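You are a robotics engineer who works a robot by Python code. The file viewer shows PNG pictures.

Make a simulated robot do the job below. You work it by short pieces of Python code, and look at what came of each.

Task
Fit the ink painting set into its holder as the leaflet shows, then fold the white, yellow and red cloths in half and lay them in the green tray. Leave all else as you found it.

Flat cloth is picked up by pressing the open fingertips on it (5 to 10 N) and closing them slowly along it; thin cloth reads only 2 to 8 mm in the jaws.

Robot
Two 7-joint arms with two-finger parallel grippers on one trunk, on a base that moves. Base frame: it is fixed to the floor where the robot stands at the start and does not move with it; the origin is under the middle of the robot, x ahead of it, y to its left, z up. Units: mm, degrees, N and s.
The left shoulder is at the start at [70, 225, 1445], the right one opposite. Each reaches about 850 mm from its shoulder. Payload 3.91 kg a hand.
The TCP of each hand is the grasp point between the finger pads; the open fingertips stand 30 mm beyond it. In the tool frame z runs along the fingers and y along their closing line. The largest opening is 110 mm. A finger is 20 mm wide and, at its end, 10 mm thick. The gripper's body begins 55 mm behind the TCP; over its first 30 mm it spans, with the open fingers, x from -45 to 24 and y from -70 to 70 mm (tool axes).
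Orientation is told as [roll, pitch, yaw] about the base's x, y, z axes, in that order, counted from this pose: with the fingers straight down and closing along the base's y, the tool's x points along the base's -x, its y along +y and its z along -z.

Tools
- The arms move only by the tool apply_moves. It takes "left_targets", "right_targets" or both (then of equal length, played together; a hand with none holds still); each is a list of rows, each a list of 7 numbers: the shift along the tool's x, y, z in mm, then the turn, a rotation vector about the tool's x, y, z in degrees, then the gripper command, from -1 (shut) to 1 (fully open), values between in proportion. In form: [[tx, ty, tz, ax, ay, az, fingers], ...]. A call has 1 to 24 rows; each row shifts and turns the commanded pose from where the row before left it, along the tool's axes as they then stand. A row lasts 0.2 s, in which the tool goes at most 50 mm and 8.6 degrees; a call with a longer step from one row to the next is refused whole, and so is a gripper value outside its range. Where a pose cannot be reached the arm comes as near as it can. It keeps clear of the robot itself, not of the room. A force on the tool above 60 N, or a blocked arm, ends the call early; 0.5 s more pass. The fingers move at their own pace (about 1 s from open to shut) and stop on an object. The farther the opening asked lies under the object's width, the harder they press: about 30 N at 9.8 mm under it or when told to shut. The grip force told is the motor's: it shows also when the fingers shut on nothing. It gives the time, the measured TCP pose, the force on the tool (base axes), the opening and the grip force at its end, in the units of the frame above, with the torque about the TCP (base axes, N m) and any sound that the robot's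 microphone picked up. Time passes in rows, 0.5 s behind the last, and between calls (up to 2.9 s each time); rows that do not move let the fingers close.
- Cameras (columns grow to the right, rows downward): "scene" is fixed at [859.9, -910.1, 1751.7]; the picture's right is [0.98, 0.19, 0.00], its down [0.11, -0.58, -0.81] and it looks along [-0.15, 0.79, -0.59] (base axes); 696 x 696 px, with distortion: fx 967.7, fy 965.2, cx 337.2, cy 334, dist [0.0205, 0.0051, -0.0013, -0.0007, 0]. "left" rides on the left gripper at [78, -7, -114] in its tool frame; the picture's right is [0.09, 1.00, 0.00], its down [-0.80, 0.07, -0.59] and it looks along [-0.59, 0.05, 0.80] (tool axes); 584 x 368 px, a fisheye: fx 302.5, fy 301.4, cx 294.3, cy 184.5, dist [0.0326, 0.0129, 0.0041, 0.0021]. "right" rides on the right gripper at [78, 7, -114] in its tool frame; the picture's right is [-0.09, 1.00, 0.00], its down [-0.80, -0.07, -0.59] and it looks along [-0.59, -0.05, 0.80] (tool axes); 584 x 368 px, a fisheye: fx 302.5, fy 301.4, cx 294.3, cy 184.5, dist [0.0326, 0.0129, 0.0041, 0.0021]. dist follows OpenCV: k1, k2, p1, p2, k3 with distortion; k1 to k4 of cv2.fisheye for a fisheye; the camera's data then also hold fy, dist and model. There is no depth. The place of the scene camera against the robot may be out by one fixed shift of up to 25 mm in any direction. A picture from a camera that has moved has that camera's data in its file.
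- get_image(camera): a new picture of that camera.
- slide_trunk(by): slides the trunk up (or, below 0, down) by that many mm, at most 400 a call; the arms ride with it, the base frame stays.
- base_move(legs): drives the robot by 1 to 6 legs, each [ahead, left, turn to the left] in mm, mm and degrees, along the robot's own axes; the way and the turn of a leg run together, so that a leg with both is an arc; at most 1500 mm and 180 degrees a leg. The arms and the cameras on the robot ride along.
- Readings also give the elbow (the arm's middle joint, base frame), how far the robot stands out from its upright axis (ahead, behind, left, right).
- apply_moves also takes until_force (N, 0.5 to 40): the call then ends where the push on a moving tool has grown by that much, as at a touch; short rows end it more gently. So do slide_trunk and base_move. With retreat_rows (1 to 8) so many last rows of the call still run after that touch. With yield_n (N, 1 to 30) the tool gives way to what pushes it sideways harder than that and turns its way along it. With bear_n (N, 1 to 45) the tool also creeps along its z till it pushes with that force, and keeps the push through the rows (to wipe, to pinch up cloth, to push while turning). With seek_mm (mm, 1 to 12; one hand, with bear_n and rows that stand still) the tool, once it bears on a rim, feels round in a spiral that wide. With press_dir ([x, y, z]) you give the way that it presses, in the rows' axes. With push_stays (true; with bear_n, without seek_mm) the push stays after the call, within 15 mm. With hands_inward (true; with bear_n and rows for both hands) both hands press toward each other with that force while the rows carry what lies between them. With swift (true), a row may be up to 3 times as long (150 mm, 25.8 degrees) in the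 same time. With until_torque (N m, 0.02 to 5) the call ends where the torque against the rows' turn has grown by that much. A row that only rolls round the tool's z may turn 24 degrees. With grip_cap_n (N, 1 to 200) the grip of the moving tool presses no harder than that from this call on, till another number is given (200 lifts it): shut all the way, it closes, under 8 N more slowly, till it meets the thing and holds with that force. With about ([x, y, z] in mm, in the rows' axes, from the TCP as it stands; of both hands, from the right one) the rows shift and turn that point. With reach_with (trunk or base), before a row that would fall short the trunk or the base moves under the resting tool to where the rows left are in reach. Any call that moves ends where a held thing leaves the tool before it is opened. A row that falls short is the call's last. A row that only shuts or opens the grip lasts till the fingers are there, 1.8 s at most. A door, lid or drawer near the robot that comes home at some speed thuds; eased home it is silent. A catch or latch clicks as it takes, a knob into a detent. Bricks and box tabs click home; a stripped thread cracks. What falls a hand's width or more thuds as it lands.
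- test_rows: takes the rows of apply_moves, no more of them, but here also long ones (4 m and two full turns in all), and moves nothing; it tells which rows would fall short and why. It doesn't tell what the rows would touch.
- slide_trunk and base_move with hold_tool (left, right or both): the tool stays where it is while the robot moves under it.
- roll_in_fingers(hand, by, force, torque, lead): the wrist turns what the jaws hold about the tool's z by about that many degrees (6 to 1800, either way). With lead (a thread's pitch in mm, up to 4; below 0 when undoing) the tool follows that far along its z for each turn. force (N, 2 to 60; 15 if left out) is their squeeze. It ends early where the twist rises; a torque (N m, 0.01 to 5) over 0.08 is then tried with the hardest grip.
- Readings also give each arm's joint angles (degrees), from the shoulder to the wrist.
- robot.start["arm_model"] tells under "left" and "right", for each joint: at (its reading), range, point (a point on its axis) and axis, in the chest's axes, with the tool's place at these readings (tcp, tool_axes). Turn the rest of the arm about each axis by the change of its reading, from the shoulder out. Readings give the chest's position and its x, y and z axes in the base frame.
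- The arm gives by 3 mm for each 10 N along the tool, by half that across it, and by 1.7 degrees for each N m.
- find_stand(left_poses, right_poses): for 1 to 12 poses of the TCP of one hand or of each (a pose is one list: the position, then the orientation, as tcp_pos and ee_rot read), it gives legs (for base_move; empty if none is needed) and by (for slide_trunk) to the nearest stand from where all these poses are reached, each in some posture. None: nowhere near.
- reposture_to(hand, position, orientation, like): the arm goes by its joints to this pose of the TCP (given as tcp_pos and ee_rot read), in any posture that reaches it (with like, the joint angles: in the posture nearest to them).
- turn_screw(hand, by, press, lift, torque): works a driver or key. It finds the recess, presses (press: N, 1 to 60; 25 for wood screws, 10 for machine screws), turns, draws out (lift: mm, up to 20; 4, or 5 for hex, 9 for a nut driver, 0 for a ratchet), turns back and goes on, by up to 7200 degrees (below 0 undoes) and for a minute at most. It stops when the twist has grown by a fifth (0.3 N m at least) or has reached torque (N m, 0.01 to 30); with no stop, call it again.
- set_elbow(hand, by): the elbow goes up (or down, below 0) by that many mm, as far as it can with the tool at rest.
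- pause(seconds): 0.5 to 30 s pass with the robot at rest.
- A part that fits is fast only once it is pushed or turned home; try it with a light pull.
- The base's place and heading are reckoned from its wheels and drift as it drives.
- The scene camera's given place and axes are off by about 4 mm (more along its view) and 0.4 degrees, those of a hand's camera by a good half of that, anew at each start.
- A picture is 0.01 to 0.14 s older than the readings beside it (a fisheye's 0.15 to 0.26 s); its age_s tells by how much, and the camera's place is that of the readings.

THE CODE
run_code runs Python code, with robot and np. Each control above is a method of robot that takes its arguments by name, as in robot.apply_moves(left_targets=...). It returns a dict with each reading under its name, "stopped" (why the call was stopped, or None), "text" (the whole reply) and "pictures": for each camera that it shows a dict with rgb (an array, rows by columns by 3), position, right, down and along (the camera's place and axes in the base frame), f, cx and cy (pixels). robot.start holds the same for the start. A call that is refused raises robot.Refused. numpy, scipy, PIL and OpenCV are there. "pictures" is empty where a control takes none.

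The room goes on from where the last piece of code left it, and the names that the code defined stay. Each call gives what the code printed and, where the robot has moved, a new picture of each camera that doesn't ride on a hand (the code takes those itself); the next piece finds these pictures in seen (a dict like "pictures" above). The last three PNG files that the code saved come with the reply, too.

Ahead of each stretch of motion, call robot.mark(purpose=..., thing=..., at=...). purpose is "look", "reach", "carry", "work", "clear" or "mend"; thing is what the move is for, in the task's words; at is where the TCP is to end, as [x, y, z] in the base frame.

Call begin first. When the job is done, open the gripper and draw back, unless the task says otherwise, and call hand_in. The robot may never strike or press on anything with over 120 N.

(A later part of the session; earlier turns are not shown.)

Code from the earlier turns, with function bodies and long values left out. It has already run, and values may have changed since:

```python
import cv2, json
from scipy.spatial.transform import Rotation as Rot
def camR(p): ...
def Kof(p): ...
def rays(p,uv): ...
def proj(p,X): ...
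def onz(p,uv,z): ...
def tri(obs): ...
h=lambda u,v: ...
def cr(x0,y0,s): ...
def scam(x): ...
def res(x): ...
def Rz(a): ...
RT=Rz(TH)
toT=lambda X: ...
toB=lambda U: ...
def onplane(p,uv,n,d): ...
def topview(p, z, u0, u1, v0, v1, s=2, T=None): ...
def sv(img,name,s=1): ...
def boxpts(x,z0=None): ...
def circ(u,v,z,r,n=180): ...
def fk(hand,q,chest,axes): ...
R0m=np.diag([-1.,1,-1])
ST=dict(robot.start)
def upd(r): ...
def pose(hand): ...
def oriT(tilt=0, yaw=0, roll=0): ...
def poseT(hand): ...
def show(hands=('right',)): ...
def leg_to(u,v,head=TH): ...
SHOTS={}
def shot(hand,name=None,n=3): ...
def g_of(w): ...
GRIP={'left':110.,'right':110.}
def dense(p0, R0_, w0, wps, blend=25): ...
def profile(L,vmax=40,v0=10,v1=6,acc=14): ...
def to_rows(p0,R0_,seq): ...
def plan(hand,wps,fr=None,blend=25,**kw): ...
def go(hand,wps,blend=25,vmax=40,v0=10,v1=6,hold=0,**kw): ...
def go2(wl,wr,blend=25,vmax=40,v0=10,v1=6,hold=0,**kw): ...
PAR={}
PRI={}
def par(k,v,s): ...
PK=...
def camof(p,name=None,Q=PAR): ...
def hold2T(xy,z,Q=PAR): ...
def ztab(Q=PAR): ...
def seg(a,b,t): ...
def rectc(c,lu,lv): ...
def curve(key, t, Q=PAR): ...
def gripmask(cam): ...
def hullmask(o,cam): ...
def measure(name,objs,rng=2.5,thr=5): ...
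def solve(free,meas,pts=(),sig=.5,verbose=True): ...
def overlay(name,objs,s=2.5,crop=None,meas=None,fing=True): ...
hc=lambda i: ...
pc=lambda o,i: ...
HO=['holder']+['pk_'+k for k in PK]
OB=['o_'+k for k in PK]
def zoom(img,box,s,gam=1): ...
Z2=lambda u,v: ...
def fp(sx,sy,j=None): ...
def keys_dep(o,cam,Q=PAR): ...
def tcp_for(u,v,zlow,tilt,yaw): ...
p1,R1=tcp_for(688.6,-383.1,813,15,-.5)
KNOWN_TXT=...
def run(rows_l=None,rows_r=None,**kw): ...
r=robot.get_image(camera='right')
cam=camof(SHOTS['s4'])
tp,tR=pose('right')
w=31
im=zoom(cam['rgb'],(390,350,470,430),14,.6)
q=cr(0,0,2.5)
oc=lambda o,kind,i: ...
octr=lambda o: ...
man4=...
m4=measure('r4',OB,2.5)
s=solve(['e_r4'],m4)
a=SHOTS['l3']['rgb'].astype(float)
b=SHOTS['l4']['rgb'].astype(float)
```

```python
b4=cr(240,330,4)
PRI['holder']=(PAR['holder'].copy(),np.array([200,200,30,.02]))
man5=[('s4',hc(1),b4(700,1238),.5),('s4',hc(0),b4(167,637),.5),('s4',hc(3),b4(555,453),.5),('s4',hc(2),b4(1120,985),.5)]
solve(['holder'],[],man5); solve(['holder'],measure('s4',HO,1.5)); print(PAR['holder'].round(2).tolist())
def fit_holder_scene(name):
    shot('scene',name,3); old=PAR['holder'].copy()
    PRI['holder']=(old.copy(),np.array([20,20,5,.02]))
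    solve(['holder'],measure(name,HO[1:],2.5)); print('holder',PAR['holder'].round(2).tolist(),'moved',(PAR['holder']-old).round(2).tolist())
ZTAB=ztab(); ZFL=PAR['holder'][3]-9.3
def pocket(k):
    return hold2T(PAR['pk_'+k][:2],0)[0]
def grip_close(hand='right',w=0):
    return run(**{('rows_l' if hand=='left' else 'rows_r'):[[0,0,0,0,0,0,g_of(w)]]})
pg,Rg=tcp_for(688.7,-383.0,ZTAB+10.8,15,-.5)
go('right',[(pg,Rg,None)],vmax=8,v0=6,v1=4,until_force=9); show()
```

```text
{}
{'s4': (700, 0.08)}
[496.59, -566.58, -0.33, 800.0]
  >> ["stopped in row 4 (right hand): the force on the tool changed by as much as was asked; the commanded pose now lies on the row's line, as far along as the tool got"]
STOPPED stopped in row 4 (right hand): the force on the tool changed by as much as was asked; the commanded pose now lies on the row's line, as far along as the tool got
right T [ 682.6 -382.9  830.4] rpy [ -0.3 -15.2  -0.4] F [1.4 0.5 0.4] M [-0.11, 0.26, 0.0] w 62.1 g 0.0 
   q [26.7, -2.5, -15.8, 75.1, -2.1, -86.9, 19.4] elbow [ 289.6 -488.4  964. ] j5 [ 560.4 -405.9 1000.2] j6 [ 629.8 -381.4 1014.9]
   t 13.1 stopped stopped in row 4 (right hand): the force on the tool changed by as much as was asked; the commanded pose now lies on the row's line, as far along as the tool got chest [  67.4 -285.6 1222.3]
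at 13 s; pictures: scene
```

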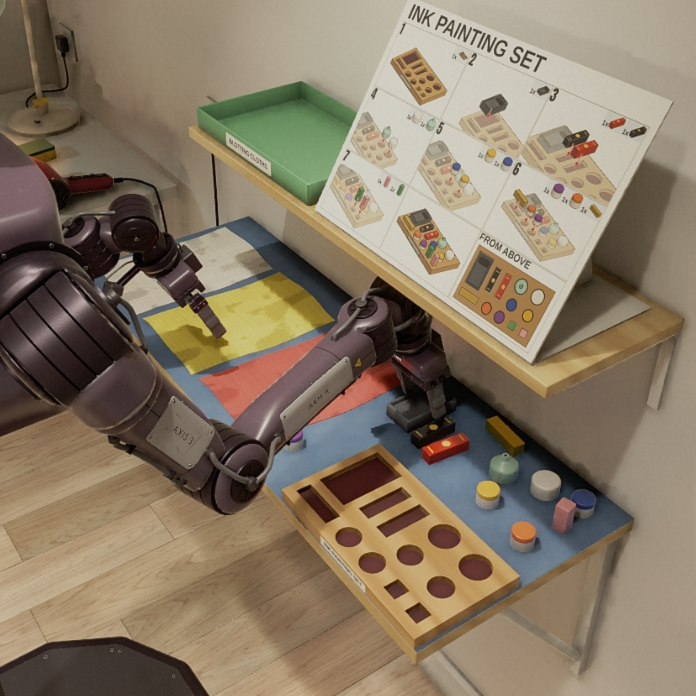

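```python
shot('right','r5'); par('e_r5',np.zeros(6),[10,10,10,3,3,3]); shot('scene','s5',6); shot('left','l5')
im=overlay('r5',OB,4,(60,0,460,240)); sv((255*(im/255.)**.7).astype(np.uint8),'a.png')
sv(zoom(SHOTS['s5']['rgb'],(380,360,480,460),12,.6),'b.png')
sv(zoom(SHOTS['l5']['rgb'],(0,120,130,260),8,.6),'c.png')
```

```text
at 13 s; pictures: a.png, b.png, c.png
```

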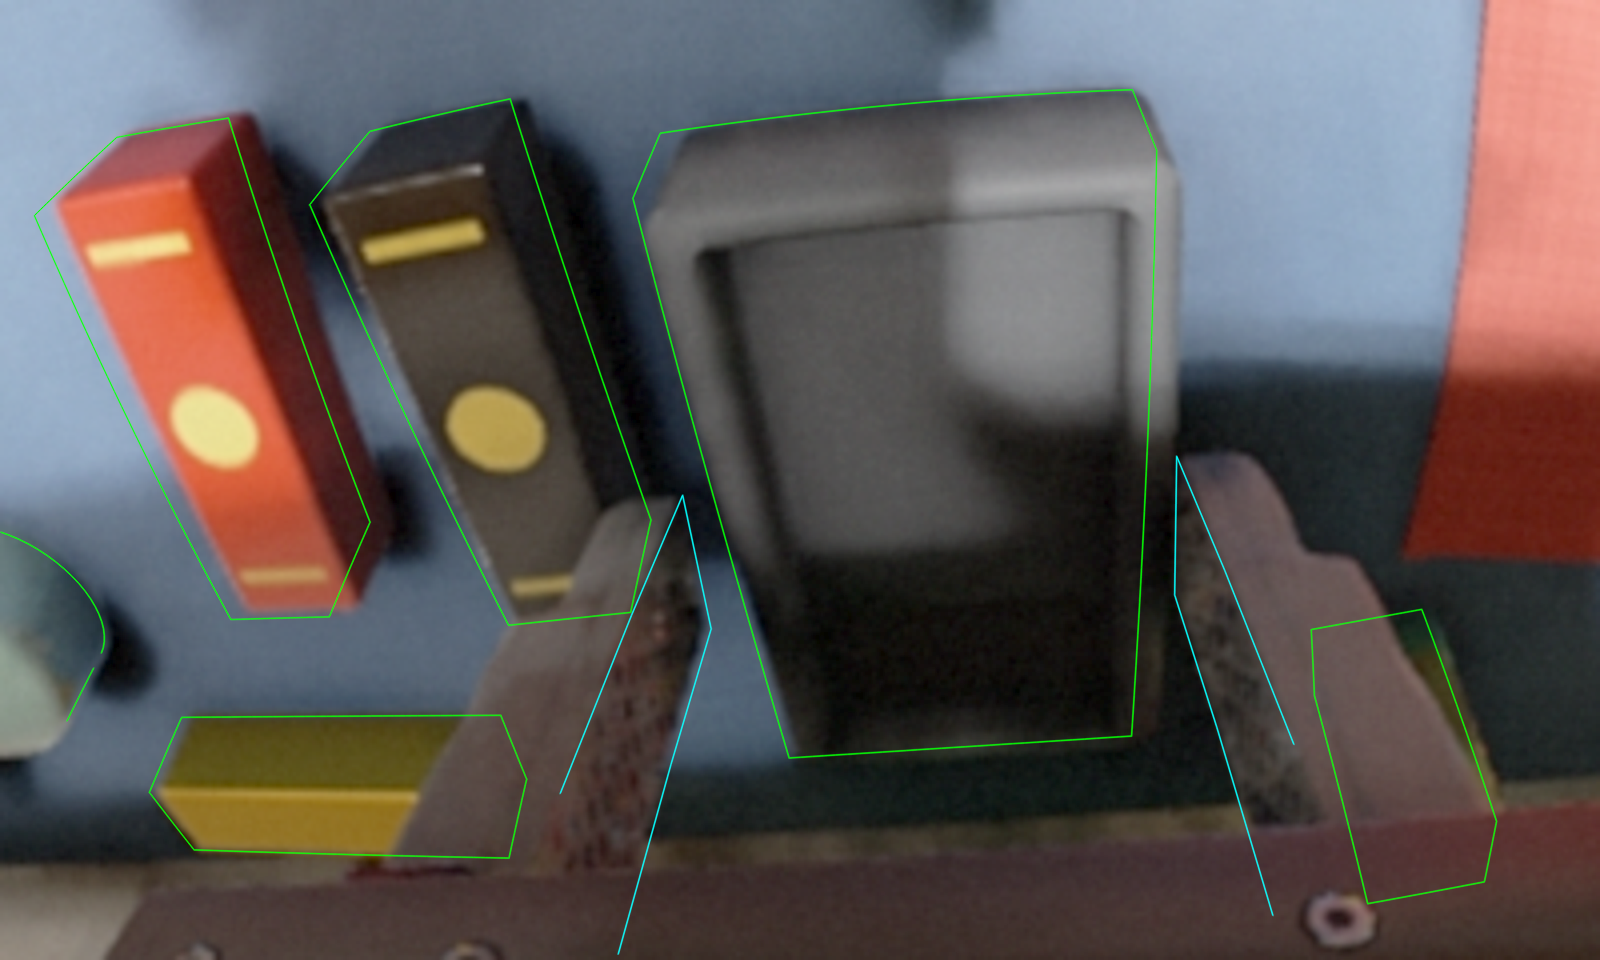

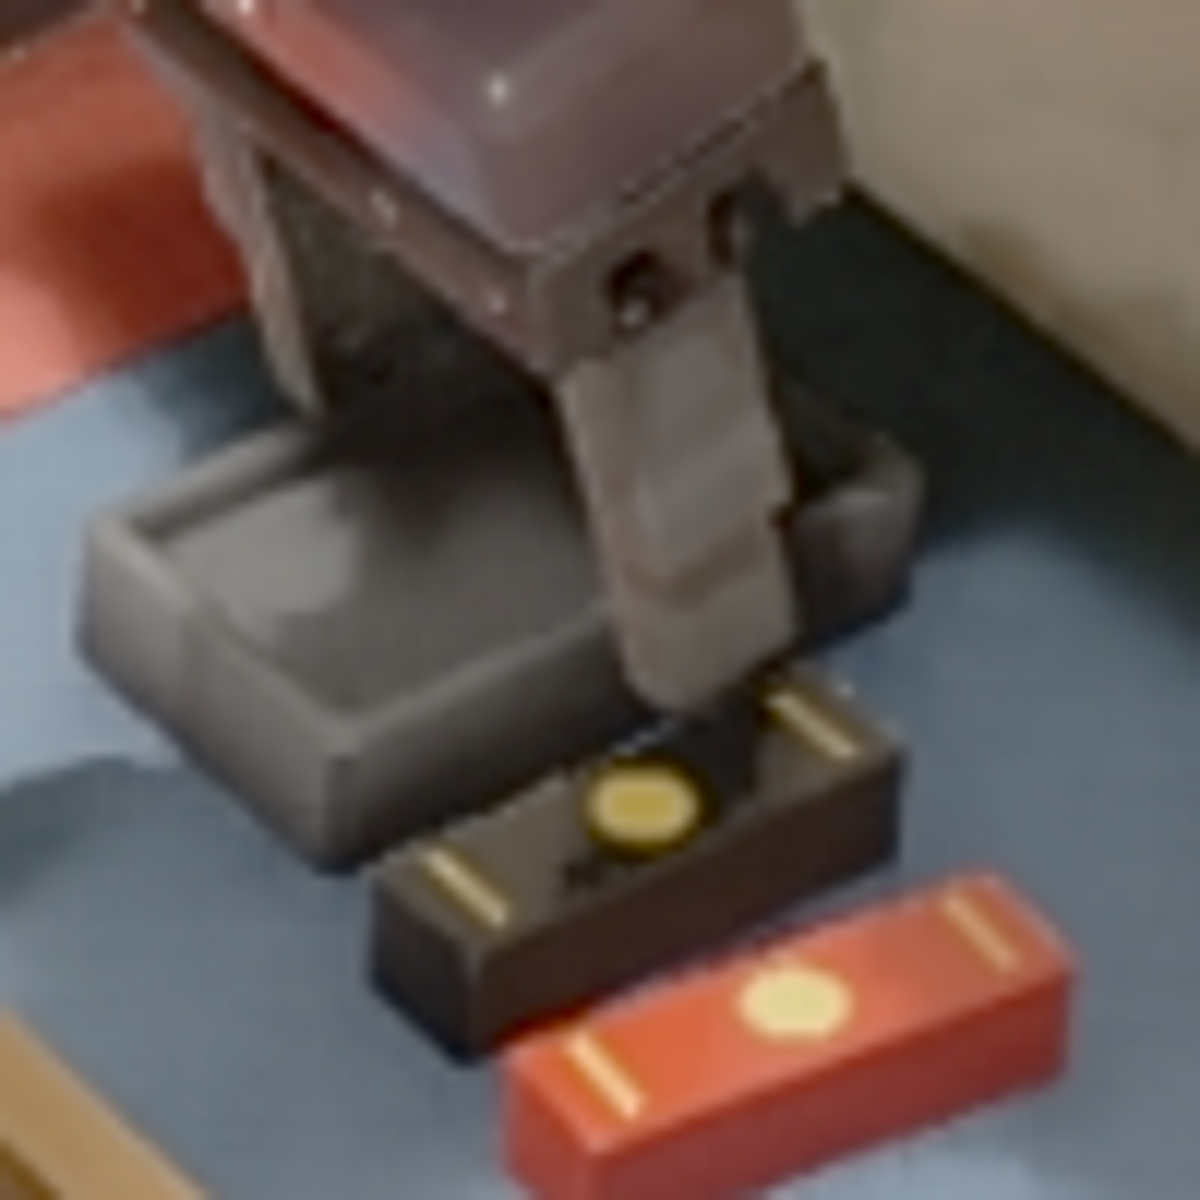

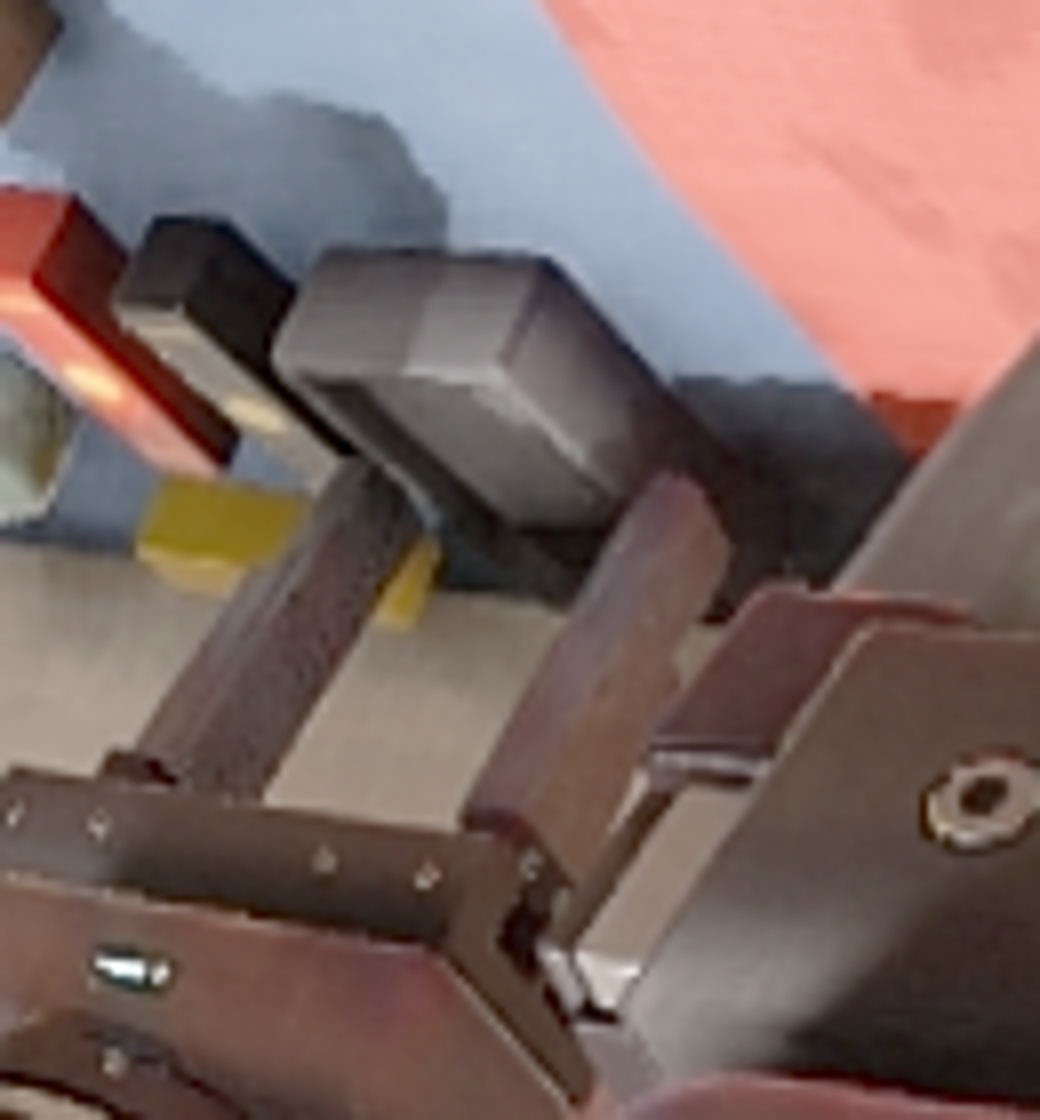

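```python
HOLD_NEW=PAR['holder'].copy()
PAR['e_r5'][:3]=toB([0,-3,0]); 
PRI['e_r5']=(np.zeros(6),np.array([5,5,5,.5,.5,.5]))
# same sizes for like parts
for o,d in dict(o_black=(69,19.3,18.8),o_red=(69,19.3,18.8),o_gold=(19.5,69.3,18.8),o_stone=(95,55.3,20)).items():
    PAR[o][3:]=d; PRI[o]=(PAR[o].copy(),np.array([5,5,3,.5,.5,.7]))
PAR['o_red'][:3]=[658.5,-475.2,-6.3]
ob5=['o_stone','o_black','o_red','o_gold','o_drop','o_yellow','o_white']
for n in ('s0','r2','r5'): SHOTS[n]['solid']=OB
for it in range(2):
    mm=measure('r5',ob5,2.5 if it==0 else 1.5,3)+measure('s0',ob5,1.2)+measure('r2',ob5,1.2)
    s=solve(['e_r5']+ob5,mm)
print(toT(PAR['e_r5'][:3]), toT(PAR['e_r5'][3:]).round(2).tolist())
for k in ob5: print(k,PAR[k].round(2).tolist())
im=overlay('r5',OB,3.5,(0,0,460,240)); sv((255*(im/255.)**.7).astype(np.uint8),'a.png')
sv(overlay('s0',OB,7,(375,340,605,560)),'b.png')
```

```text
{'r2': (284, 0.22), 'r5': (249, 0.2), 's0': (302, 0.16)}
{'r2': (284, 0.22), 'r5': (252, 0.21), 's0': (286, 0.14)}
[ 0.2 -1.7 -0.1] [-0.27, 0.34, 0.04]
o_stone [687.18, -382.55, 0.31, 94.86, 55.76, 21.39]
o_black [666.39, -435.83, 0.2, 68.66, 18.79, 18.97]
o_red [658.94, -474.66, -6.63, 68.76, 19.07, 18.74]
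o_gold [746.98, -502.11, -6.24, 19.43, 69.12, 18.6]
o_drop [697.85, -554.98, 39.93, 18.4]
o_yellow [644.59, -580.72, 31.53, 22.8]
o_white [723.18, -611.61, 39.45, 21.09]
at 13 s; pictures: a.png, b.png
```

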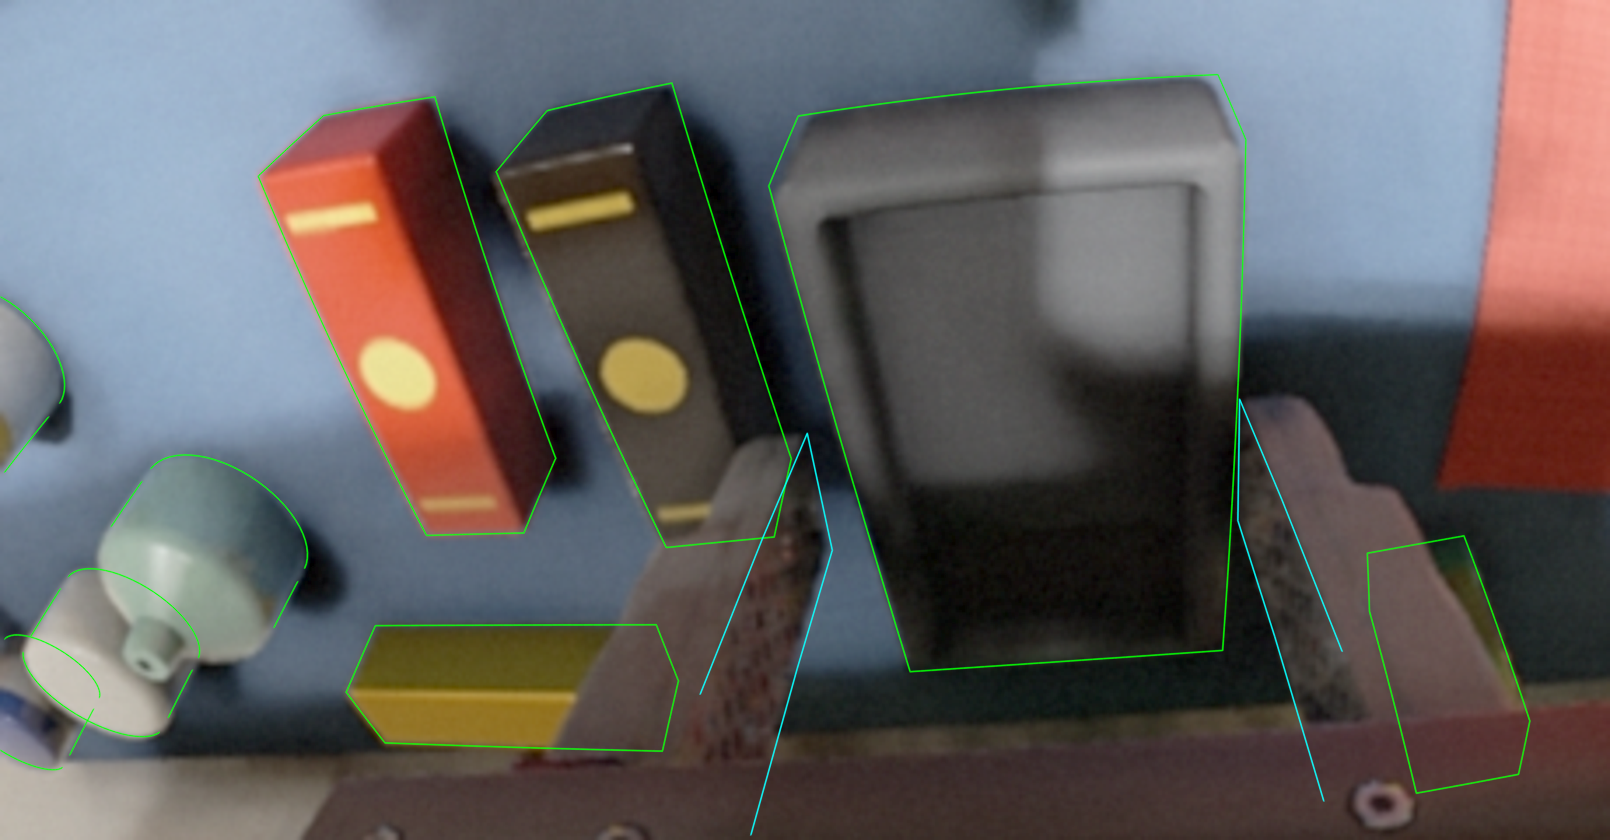

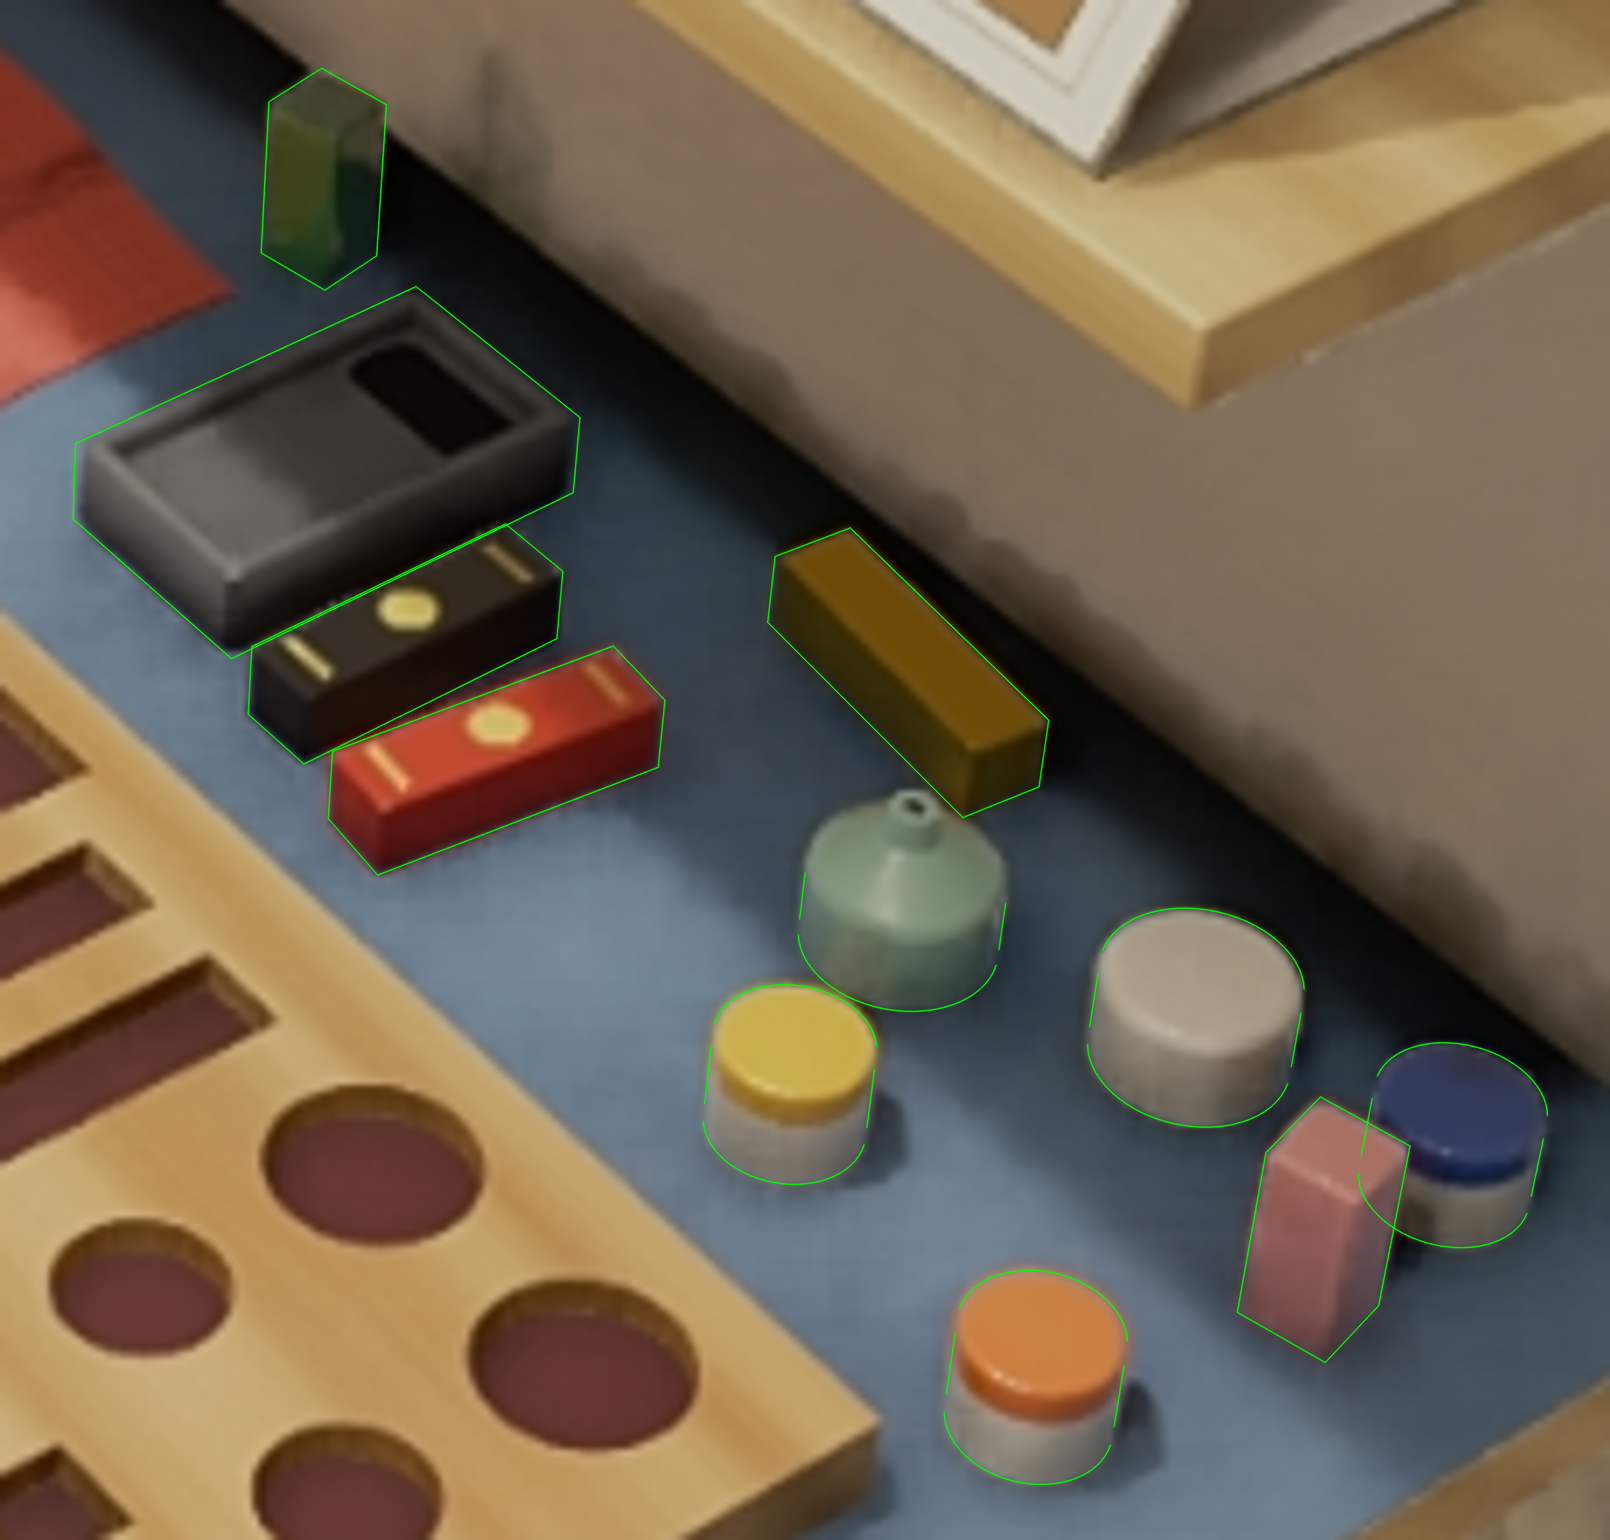

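```python
pg,Rg=tcp_for(688.0,-380.6,ZTAB+10.8,15,0.1); p,_=poseT('right')
rows=to_rows(*poseT('right'),[(np.r_[pg[:2],p[2]+1.5],Rg,GRIP['right']),(np.r_[pg[:2],p[2]-3],Rg,GRIP['right']),(pg,Rg,GRIP['right'])])
r=run(rows_r=rows,until_force=9); show()
if not r['stopped']:
    grip_close(); show()
    shot('right','r6'); par('e_r6',PAR['e_r5'],[5,5,5,.5,.5,.5])
    im=overlay('r6',OB,3.5,(0,0,460,240)); sv((255*(im/255.)**.7).astype(np.uint8),'a.png')
```

```text
right T [ 681.9 -380.9  823.3] rpy [  0.  -14.7   0. ] F [-0.1  0.8 -0.2] M [-0.1, 0.03, 0.17] w 62.1 g 0.1 
   q [26.6, -2.9, -15.3, 74.0, -2.4, -86.2, 19.0] elbow [ 289.  -486.3  964. ] j5 [ 561.3 -405.8  994.9] j6 [ 631.  -381.4 1008.2]
   t 14.1 stopped None chest [  67.6 -285.6 1222.4]
  >> ['left_mean force: [-1.85, -0.21, 2.58]', 'right_mean force: [-0.39, 0.32, -0.37]']
right T [ 682.2 -380.8  822.8] rpy [  0.1 -14.6  -0. ] F [ 0.5  1.1 -0.5] M [0.01, -0.02, 0.21] w 55.5 g 29.8 
   q [26.7, -2.9, -15.3, 73.9, -2.4, -86.1, 19.0] elbow [ 289.  -486.3  964. ] j5 [ 561.9 -405.7  995. ] j6 [ 631.6 -381.4 1008.3]
   t 15.4 stopped None chest [  67.8 -285.5 1222.4]
at 15 s; pictures: scene, a.png
```

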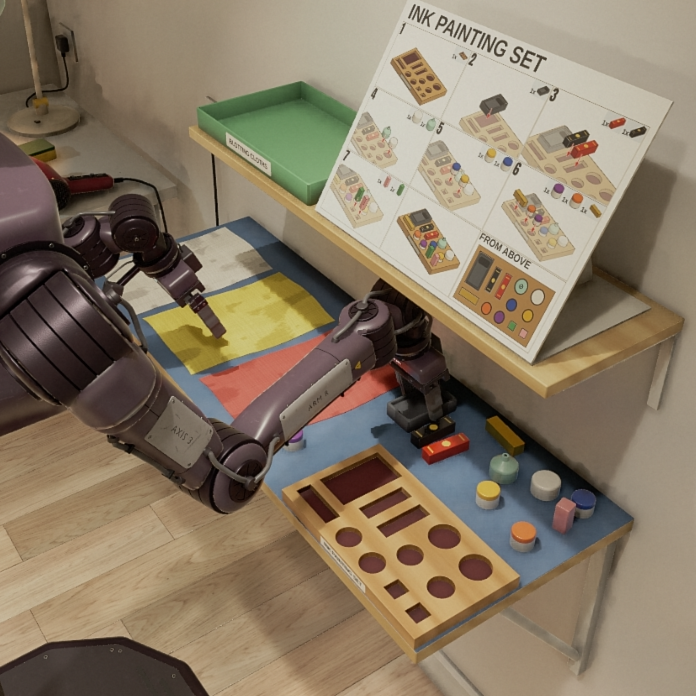

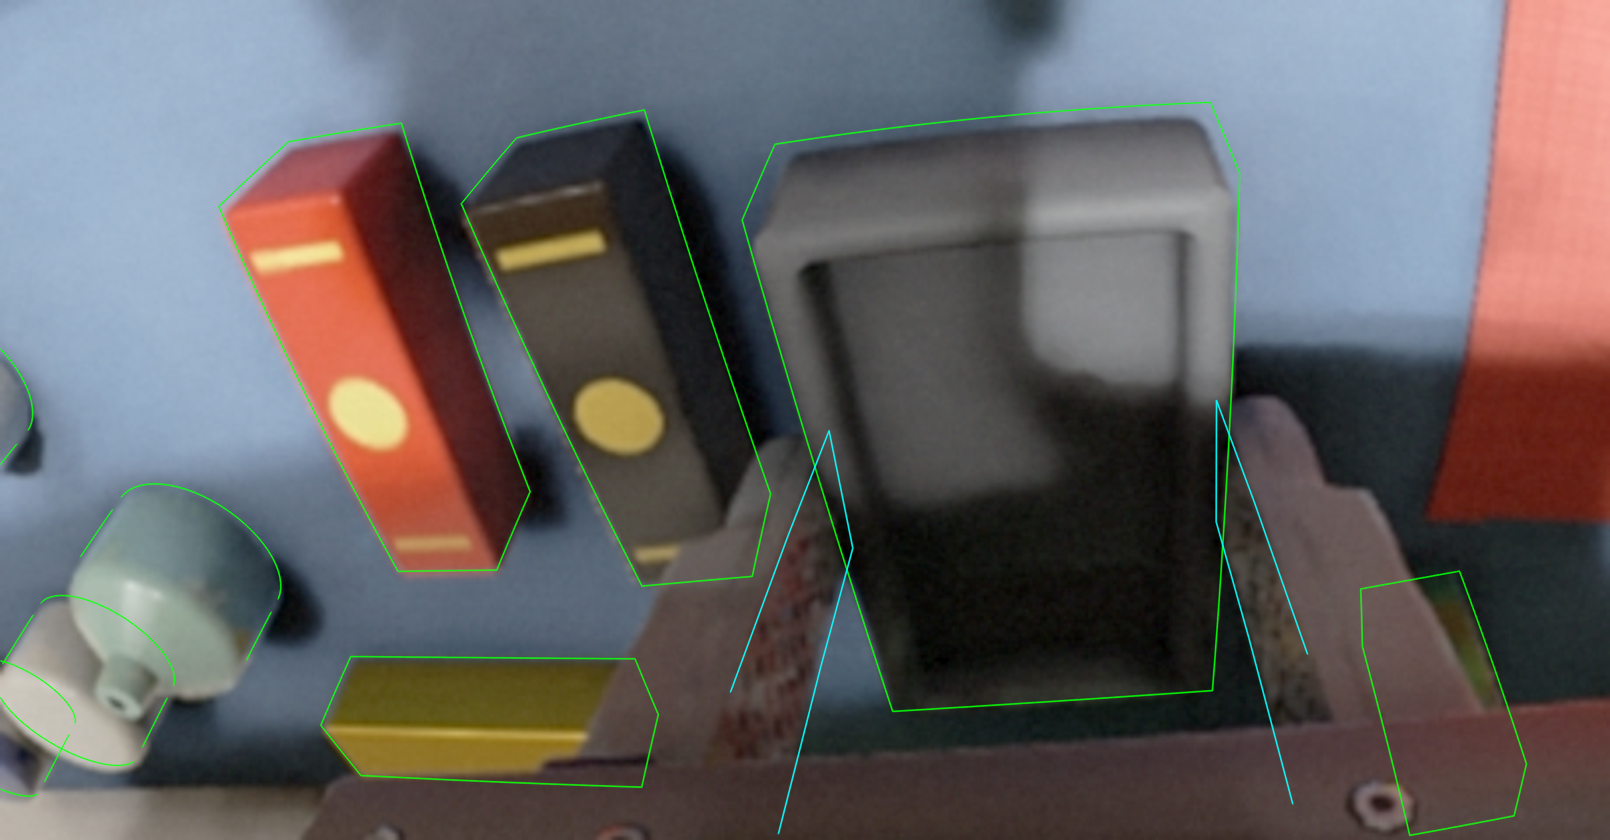

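```python
# track the commanded pose, since the readings are noisy
CMD={}
p,Rm=poseT('right'); CMD['right']=(np.array([682.1,-380.8,822.9]),oriT(14.75,0.0,0.0)); CMD['left']=(np.array([468.3,-70.1,891.]),oriT(24.9,0,-0.1))
def plan(hand,wps,fr=None,blend=25,**kw):
    p0,R0_=CMD[hand]; f,L=dense(p0,R0_,GRIP[hand],wps,blend)
    if fr is None: fr=profile(L,**kw)
    seq=[f(L*t) for t in fr]
    return to_rows(p0,R0_,seq),seq,L
def adv(c,rows):
    p,Rm=c
    for r in rows: p=p+Rm@np.array(r[:3]); Rm=Rm@Rot.from_rotvec(np.radians(r[3:6])).as_matrix()
    return p,Rm
KNOWN_TXT|={'left_mean force','right_mean force'}
def run(rows_l=None,rows_r=None,**kw):
    n=len(rows_l or rows_r); r=None
    for i in range(0,n,24):
        a={}
        if rows_l: a['left_targets']=rows_l[i:i+24]
        if rows_r: a['right_targets']=rows_r[i:i+24]
        r=upd(robot.apply_moves(**a,**kw))
        for hd,k in (('left','left_targets'),('right','right_targets')):
            if k in a:
                GRIP[hd]=(a[k][-1][6]+1)*55; c0=CMD[hd]; c1=adv(c0,a[k]); pm,Rmm=poseT(hd)
                if r['stopped']:
                    cs=[adv(c0,a[k][:j]) for j in range(len(a[k])+1)]; best=None
                    for c,d in zip(cs[:-1],cs[1:]):
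                        e=d[0]-c[0]; t=np.clip((pm-c[0])@e/max(e@e,1e-9),0,1); q=c[0]+t*e
                        if best is None or np.linalg.norm(q-pm)<best[0]: best=(np.linalg.norm(q-pm),q,d[1] if t>.5 else c[1])
                    c1=best[1:]
                if 'bear_n' in kw or 'yield_n' in kw or np.linalg.norm(pm-c1[0])>4:
                    print('  rebased',hd,pm-c1[0]); c1=(pm,c1[1] if np.degrees(Rot.from_matrix(Rmm.T@c1[1]).magnitude())<1.5 else Rmm)
                CMD[hd]=c1
        extra=[l for l in r['text'].split('\n') if l.split(':')[0] not in KNOWN_TXT]
        if extra: print('  >>',extra)
        if r['stopped']: break
    return r
def show(hands=('right',)):
    for hd in hands:
        p,Rm=poseT(hd); e=Rot.from_matrix(Rm@R0m).as_euler('xyz',degrees=True)
        pts,axs,tcp,Rt=fk(hd,ST[hd+'_joint angles'],ST['chest position'],ST['chest axes'])
        de=np.degrees(Rot.from_matrix(Rm@CMD[hd][1].T).as_rotvec())
        print(hd,'T',p,'rpy',e,'| -cmd',p-CMD[hd][0],de,'F',toT(ST[hd+'_ft_force']),'w',ST[hd+'_gripper_width'],'g',ST[hd+'_grip_force'],'\n   q',ST[hd+'_joint angles'],'elbow',toT(ST[hd+'_elbow']),'j5',toT(pts[4]),'j6',toT(pts[5]),'t',ST['time_s'])
curve0=curve
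par('hz',[805],[.3])
def curve(key,t,Q=PAR):
    o=key[0]
    if o.startswith('o_h_'):
        X=curve0(key,t,Q); X[:,2]+=Q['hz'][0]-ztab(Q); return X
    return curve0(key,t,Q)
SHN=[10]
def hshot(objs,solid=(),hand='right',init=None,rngs=(4,2,1.2),ret=False):
    # hand picture; fit the hand's true pose to the given things
    SHN[0]+=1; n='%s%d'%(hand[0],SHN[0]); shot(hand,n); SHOTS[n]['solid']=list(solid)
    tp,tR=SHOTS[n]['tcp']; cp,cR=CMD[hand]
    x0=np.r_[toB(cp+BIAS[hand])-tp,np.degrees(Rot.from_matrix(RT@cR@tR.T).as_rotvec())]
    par('e_'+n,x0,[2,2,1.,.3,.3,.3])
    for rg in rngs: s=solve(['e_'+n],measure(n,objs,rg),verbose=rg==rngs[-1])
    tp,tR=camof(SHOTS[n],n)['tcp']; tp=toT(tp); tR=RT.T@tR
    print(n,'true-cmd',(tp-cp).round(2).tolist(),np.degrees(Rot.from_matrix(tR@cR.T).as_rotvec()).round(2).tolist())
    return n,tp,tR
BIAS={'right':np.array([0,-1.7,0.]),'left':np.zeros(3)}
n,tp,tR=hshot(['o_black','o_red','o_gold','o_drop'],OB)
PAR['o_stone'][:3]=[688,-382.5,0]; PRI['o_stone']=(PAR['o_stone'].copy(),np.array([5,5,3,.3,.3,.5]))
solve(['o_stone'],measure(n,['o_stone'],2,3)+measure('s0',['o_stone'],1.2)); print(PAR['o_stone'])
INH=dict(name='stone',c=tR.T@(np.r_[PAR['o_stone'][:2],ZTAB]-tp),Rp=tR.T@Rz(PAR['o_stone'][2])); print(INH['c'])
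im=overlay(n,OB,3.5,(0,0,460,240)); sv((255*(im/255.)**.7).astype(np.uint8),'a.png')
```

```text
{'r11': (137, 0.15)}
r11 true-cmd [-0.9, -1.64, 0.61] [0.14, 0.21, 0.06]
{'r11': (64, 0.24), 's0': (62, 0.54)}
[ 688.  -382.4    0.2   94.7   55.6   21.4]
[ 4.2 -0.1 43.4]
at 15 s; pictures: a.png
```

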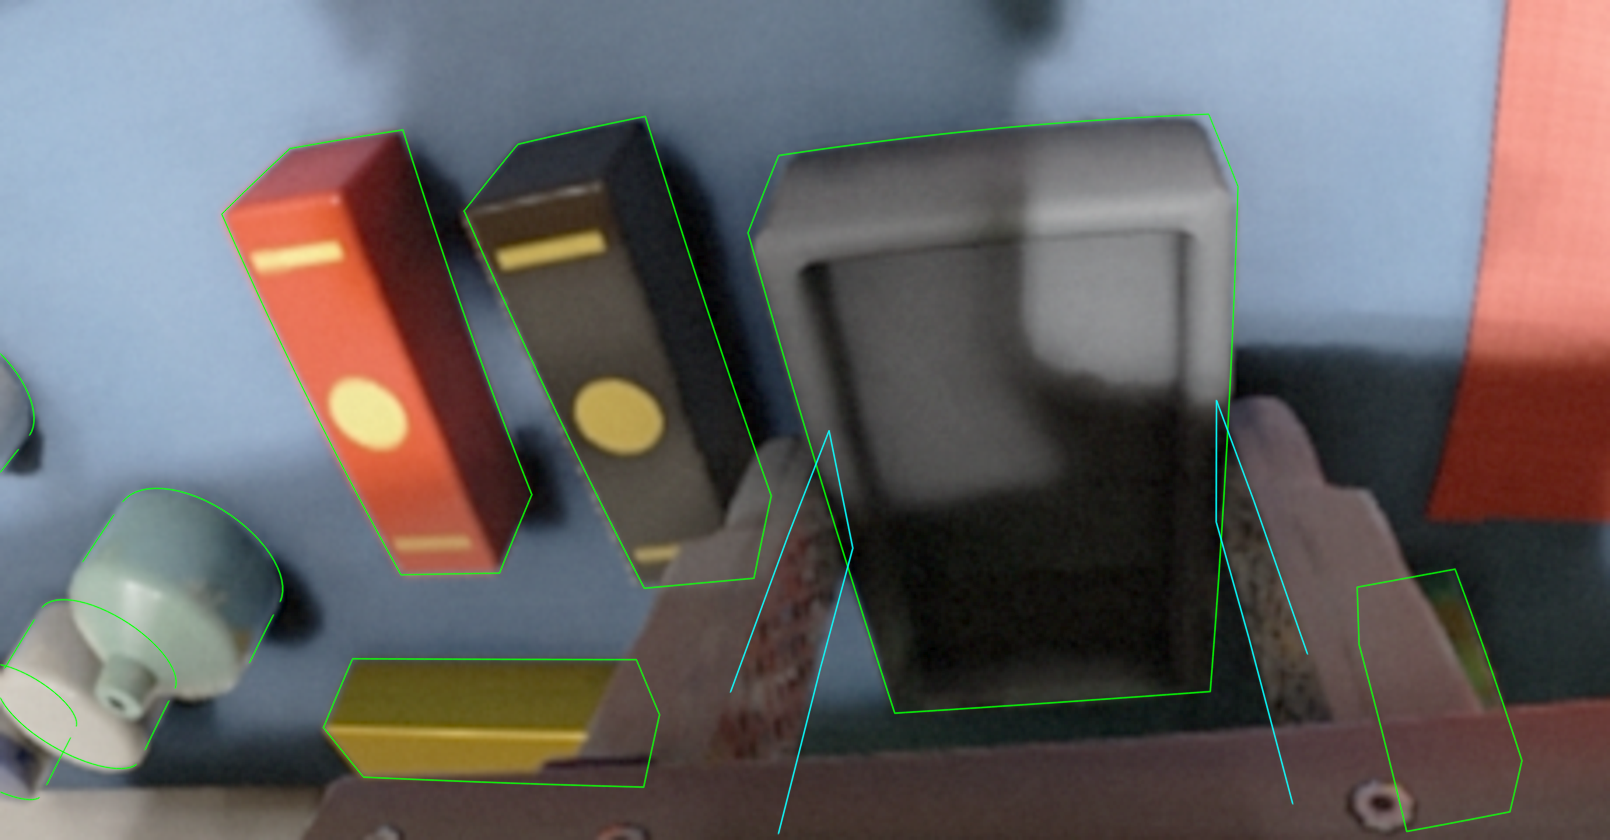

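```python
def place_pose(zbot,yaw=None):
    k=INH['name']; Rm=Rz(PAR['holder'][2] if yaw is None else yaw)@INH['Rp'].T
    return np.r_[pocket(k)[:2],zbot]-Rm@INH['c']-BIAS['right'],Rm
PLACED=[]; LOOSE=list(OB)
def hover_check(crop=(40,0,540,260),s=3.2):
    k=INH['name']; cp,cR=CMD['right']; hk='o_h_'+k
    def seth(tp,tR):
        c=tp+tR@INH['c']; Rp=tR@INH['Rp']; x=PAR['o_'+k].copy(); x[:2]=c[:2]
        if len(x)==6: x[2]=np.degrees(np.arctan2(Rp[1,0],Rp[0,0]))
        par(hk,x,[3,3,2,.01,.01,.01] if len(x)==6 else [3,3,.3,.3]); PAR['hz'][0]=c[2]; return c,x
    seth(cp+BIAS['right'],cR)
    pks=['holder']+['pk_'+q for q in PK if q not in PLACED]
    fit_holder_scene2()
    n,tp,tR=hshot(pks,[hk]+['in_'+q for q in PLACED])
    c,x=seth(tp,tR); tgt=pocket(k)
    print('by grip: part-pocket',(c[:2]-tgt[:2]).round(2).tolist(),'bottom over rim',round(c[2]-PAR['holder'][3],2),'yaw',round(x[2]-PAR['holder'][2],2) if len(x)==6 else '')
    im=overlay(n,pks+[hk],s,crop,fing=False); sv((255*(im/255.)**.75).astype(np.uint8),'a.png')
    SHOTS[n]['solid']=[]
    mm=measure(n,[hk],2,3)
    if mm:
        solve([hk],mm); print('by edges: part-pocket',(PAR[hk][:2]-tgt[:2]).round(2).tolist(),PAR[hk][2:])
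    BIAS['right']=tp-cp
    return tgt[:2]-c[:2],tgt[:2]-PAR[hk][:2],n
def fit_holder_scene2():
    shot('scene','sx',3); cam=camof(SHOTS['sx']); m=np.zeros((696,696),np.uint8)
    pts,axs,tcp,Rt=fk('right',ST['right_joint angles'],ST['chest position'],ST['chest axes']); tp,tR=pose('right')
    chain=[pts[1],pts[3],pts[4],pts[5],tp-tR[:,2]*70]
    for a,b in zip(chain[:-1],chain[1:]):
        for t in np.linspace(0,1,12):
            X=a+(b-a)*t; uv=proj(cam,X)[0]; cv2.circle(m,tuple(np.round(uv).astype(int).tolist()),int(60*968/((X-cam['position'])@cam['along'])),1,-1)
    bx=np.array([[x,y,z] for x in (-30,30) for y in (-72,72) for z in (-100,-50)]+[[x,y,z] for x in (-12,12) for y in (-GRIP['right']/2-25,GRIP['right']/2+25) for z in (32,)])
    cv2.fillConvexPoly(m,cv2.convexHull(proj(cam,tp+bx@tR.T).astype(np.int32)),1)
    SHOTS['sx']['mask']=m; SHOTS['sx']['solid']=['in_'+q for q in PLACED]+(['o_h_'+INH['name']] if INH and 'o_h_'+INH['name'] in PAR else [])
    old=PAR['holder'].copy(); PRI['holder']=(old.copy(),np.array([3,3,1,.02]))
    mm=measure('sx',['holder']+['pk_'+q for q in PK if q not in PLACED],2)
    solve(['holder'],mm); print('holder',PAR['holder'].round(2).tolist(),'moved',(PAR['holder']-old).round(2).tolist())
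BIAS['right']=np.array([-.5,-1.2,.4])
ph,Rh=place_pose(805); p0,_=CMD['right']
robot.mark(purpose='carry',thing='inkstone into its pocket in the holder',at=toB(place_pose(ZFL)[0]).tolist())
go('right',[(p0+[0,0,33],None,None,10),(ph+[0,0,8],Rh,None,8),(ph,Rh,None)],hold=2); show()
d1,d2,n=hover_check()
```

```text
right T [ 510.1 -462.1  847.2] rpy [  0.3 -14.7  -0.6] | -cmd [-0.4 -1.  -0.5] [ 0.1 -0.2 -0. ] F [-2.5 -0.2 -2.6] w 55.5 g 30.0 
   q [-7.1, 1.8, -6.1, 118.1, -7.2, -96.2, 15.0] elbow [ 120.7 -517.4  923. ] j5 [ 391.3 -481.3 1005.3] j6 [ 459.1 -462.6 1031.7] t 17.7
{'sx': (607, 0.08)}
holder [496.56, -566.58, -0.32, 800.0] moved [-0.03, -0.0, 0.01, -0.0]
{'r12': (304, 0.1)}
r12 true-cmd [-0.26, -0.73, 0.56] [0.15, -0.11, -0.06]
by grip: part-pocket [0.37, 0.57] bottom over rim 5.18 yaw -0.08
{'r12': (70, 0.23)}
by edges: part-pocket [0.35, 0.5] [-0.3 94.7 55.6 21.4]
at 18 s; pictures: scene, a.png
```

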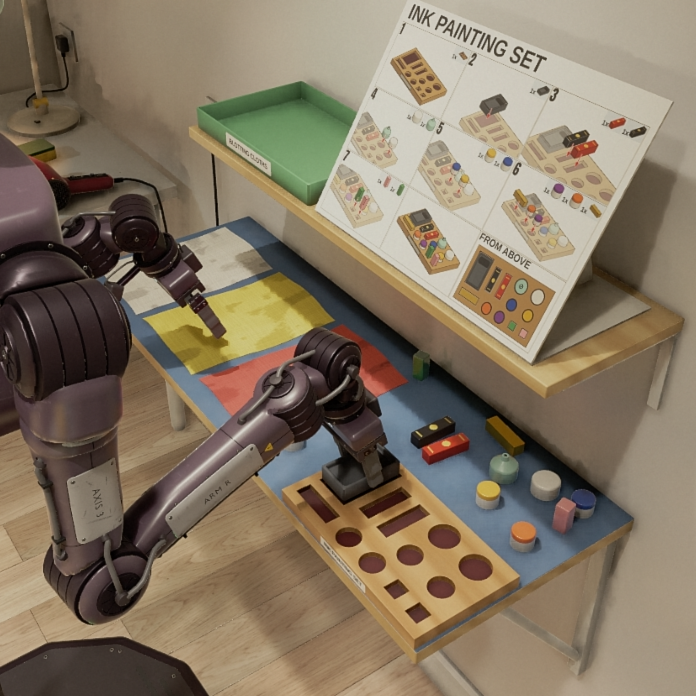

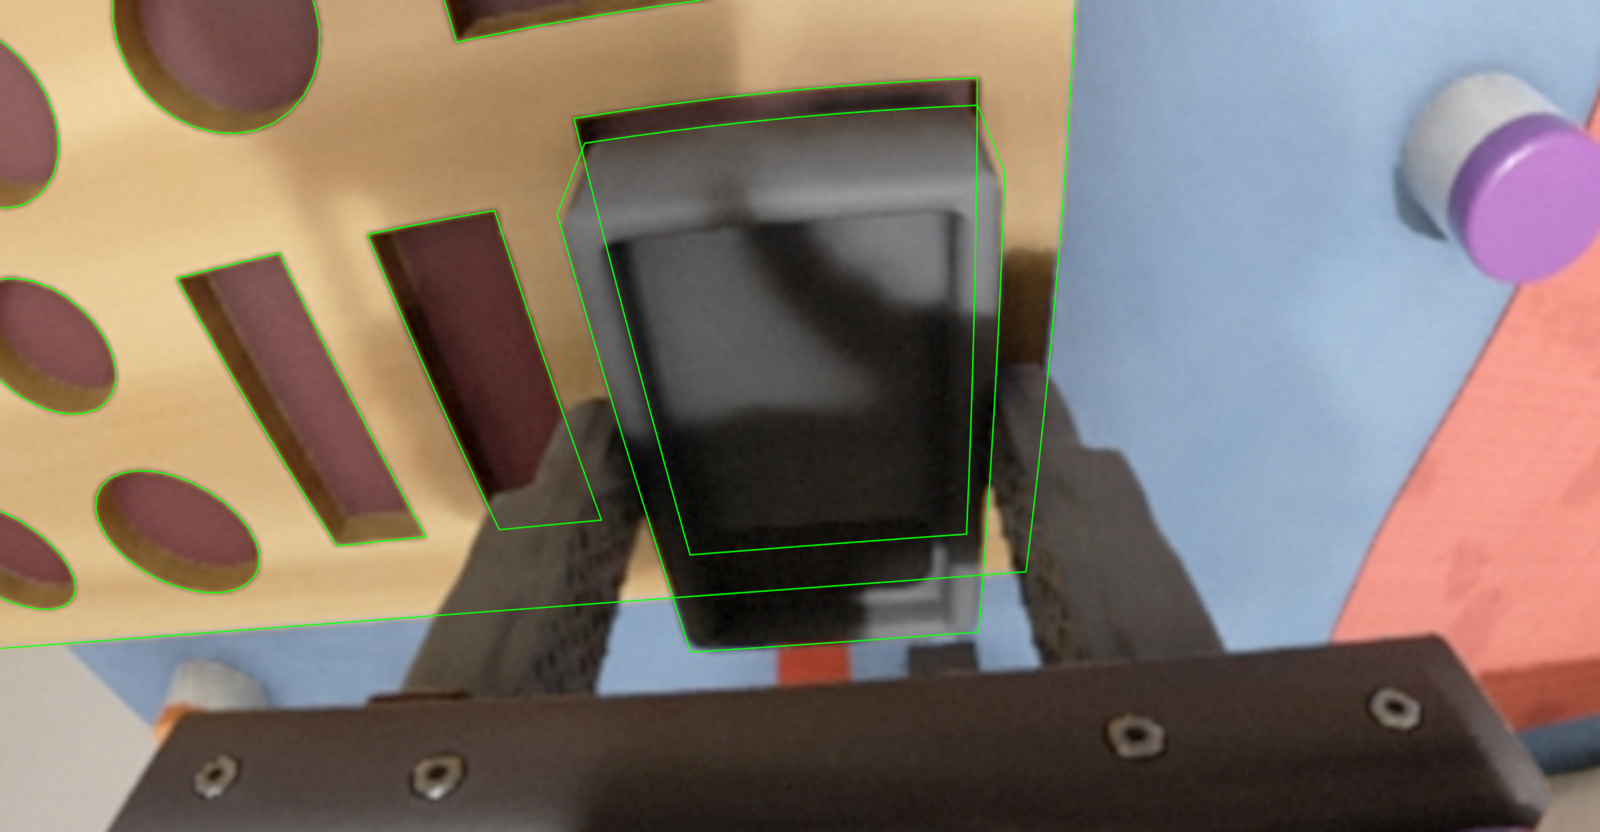

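```python
def insert(d,extra=0.8,force=8):
    p0,R_=CMD['right']; zb=(p0+BIAS['right']+R_@INH['c'])[2]; dz=zb-ZFL+extra; w=GRIP['right']
    a=p0+np.r_[d,0]; first=max(zb-PAR['holder'][3]-1.5,.5)
    seq=[(a-[0,0,first],R_,w),(a-[0,0,first+(dz-first)*.45],R_,w),(a-[0,0,first+(dz-first)*.8],R_,w),(a-[0,0,dz],R_,w)]
    r=run(rows_r=to_rows(p0,R_,seq),until_force=force); show()
    pm,Rmm=poseT('right'); left=(pm+BIAS['right']+R_@INH['c'])[2]-ZFL
    print('bottom over pocket floor',round(left,2)); return left
left=insert(d1)
```

```text
right T [ 510.1 -462.3  835. ] rpy [  0.  -14.6  -0.4] | -cmd [-0.  -0.6  2.6] [-0.1 -0.1  0.1] F [0.6 1.4 2.1] w 55.5 g 29.7 
   q [-7.6, 2.4, -6.4, 116.7, -7.1, -94.2, 15.3] elbow [ 117.8 -520.2  923. ] j5 [ 390.8 -481.5  996.5] j6 [ 459.3 -462.2 1020.3] t 18.8
bottom over pocket floor 1.8
at 19 s; pictures: scene
```

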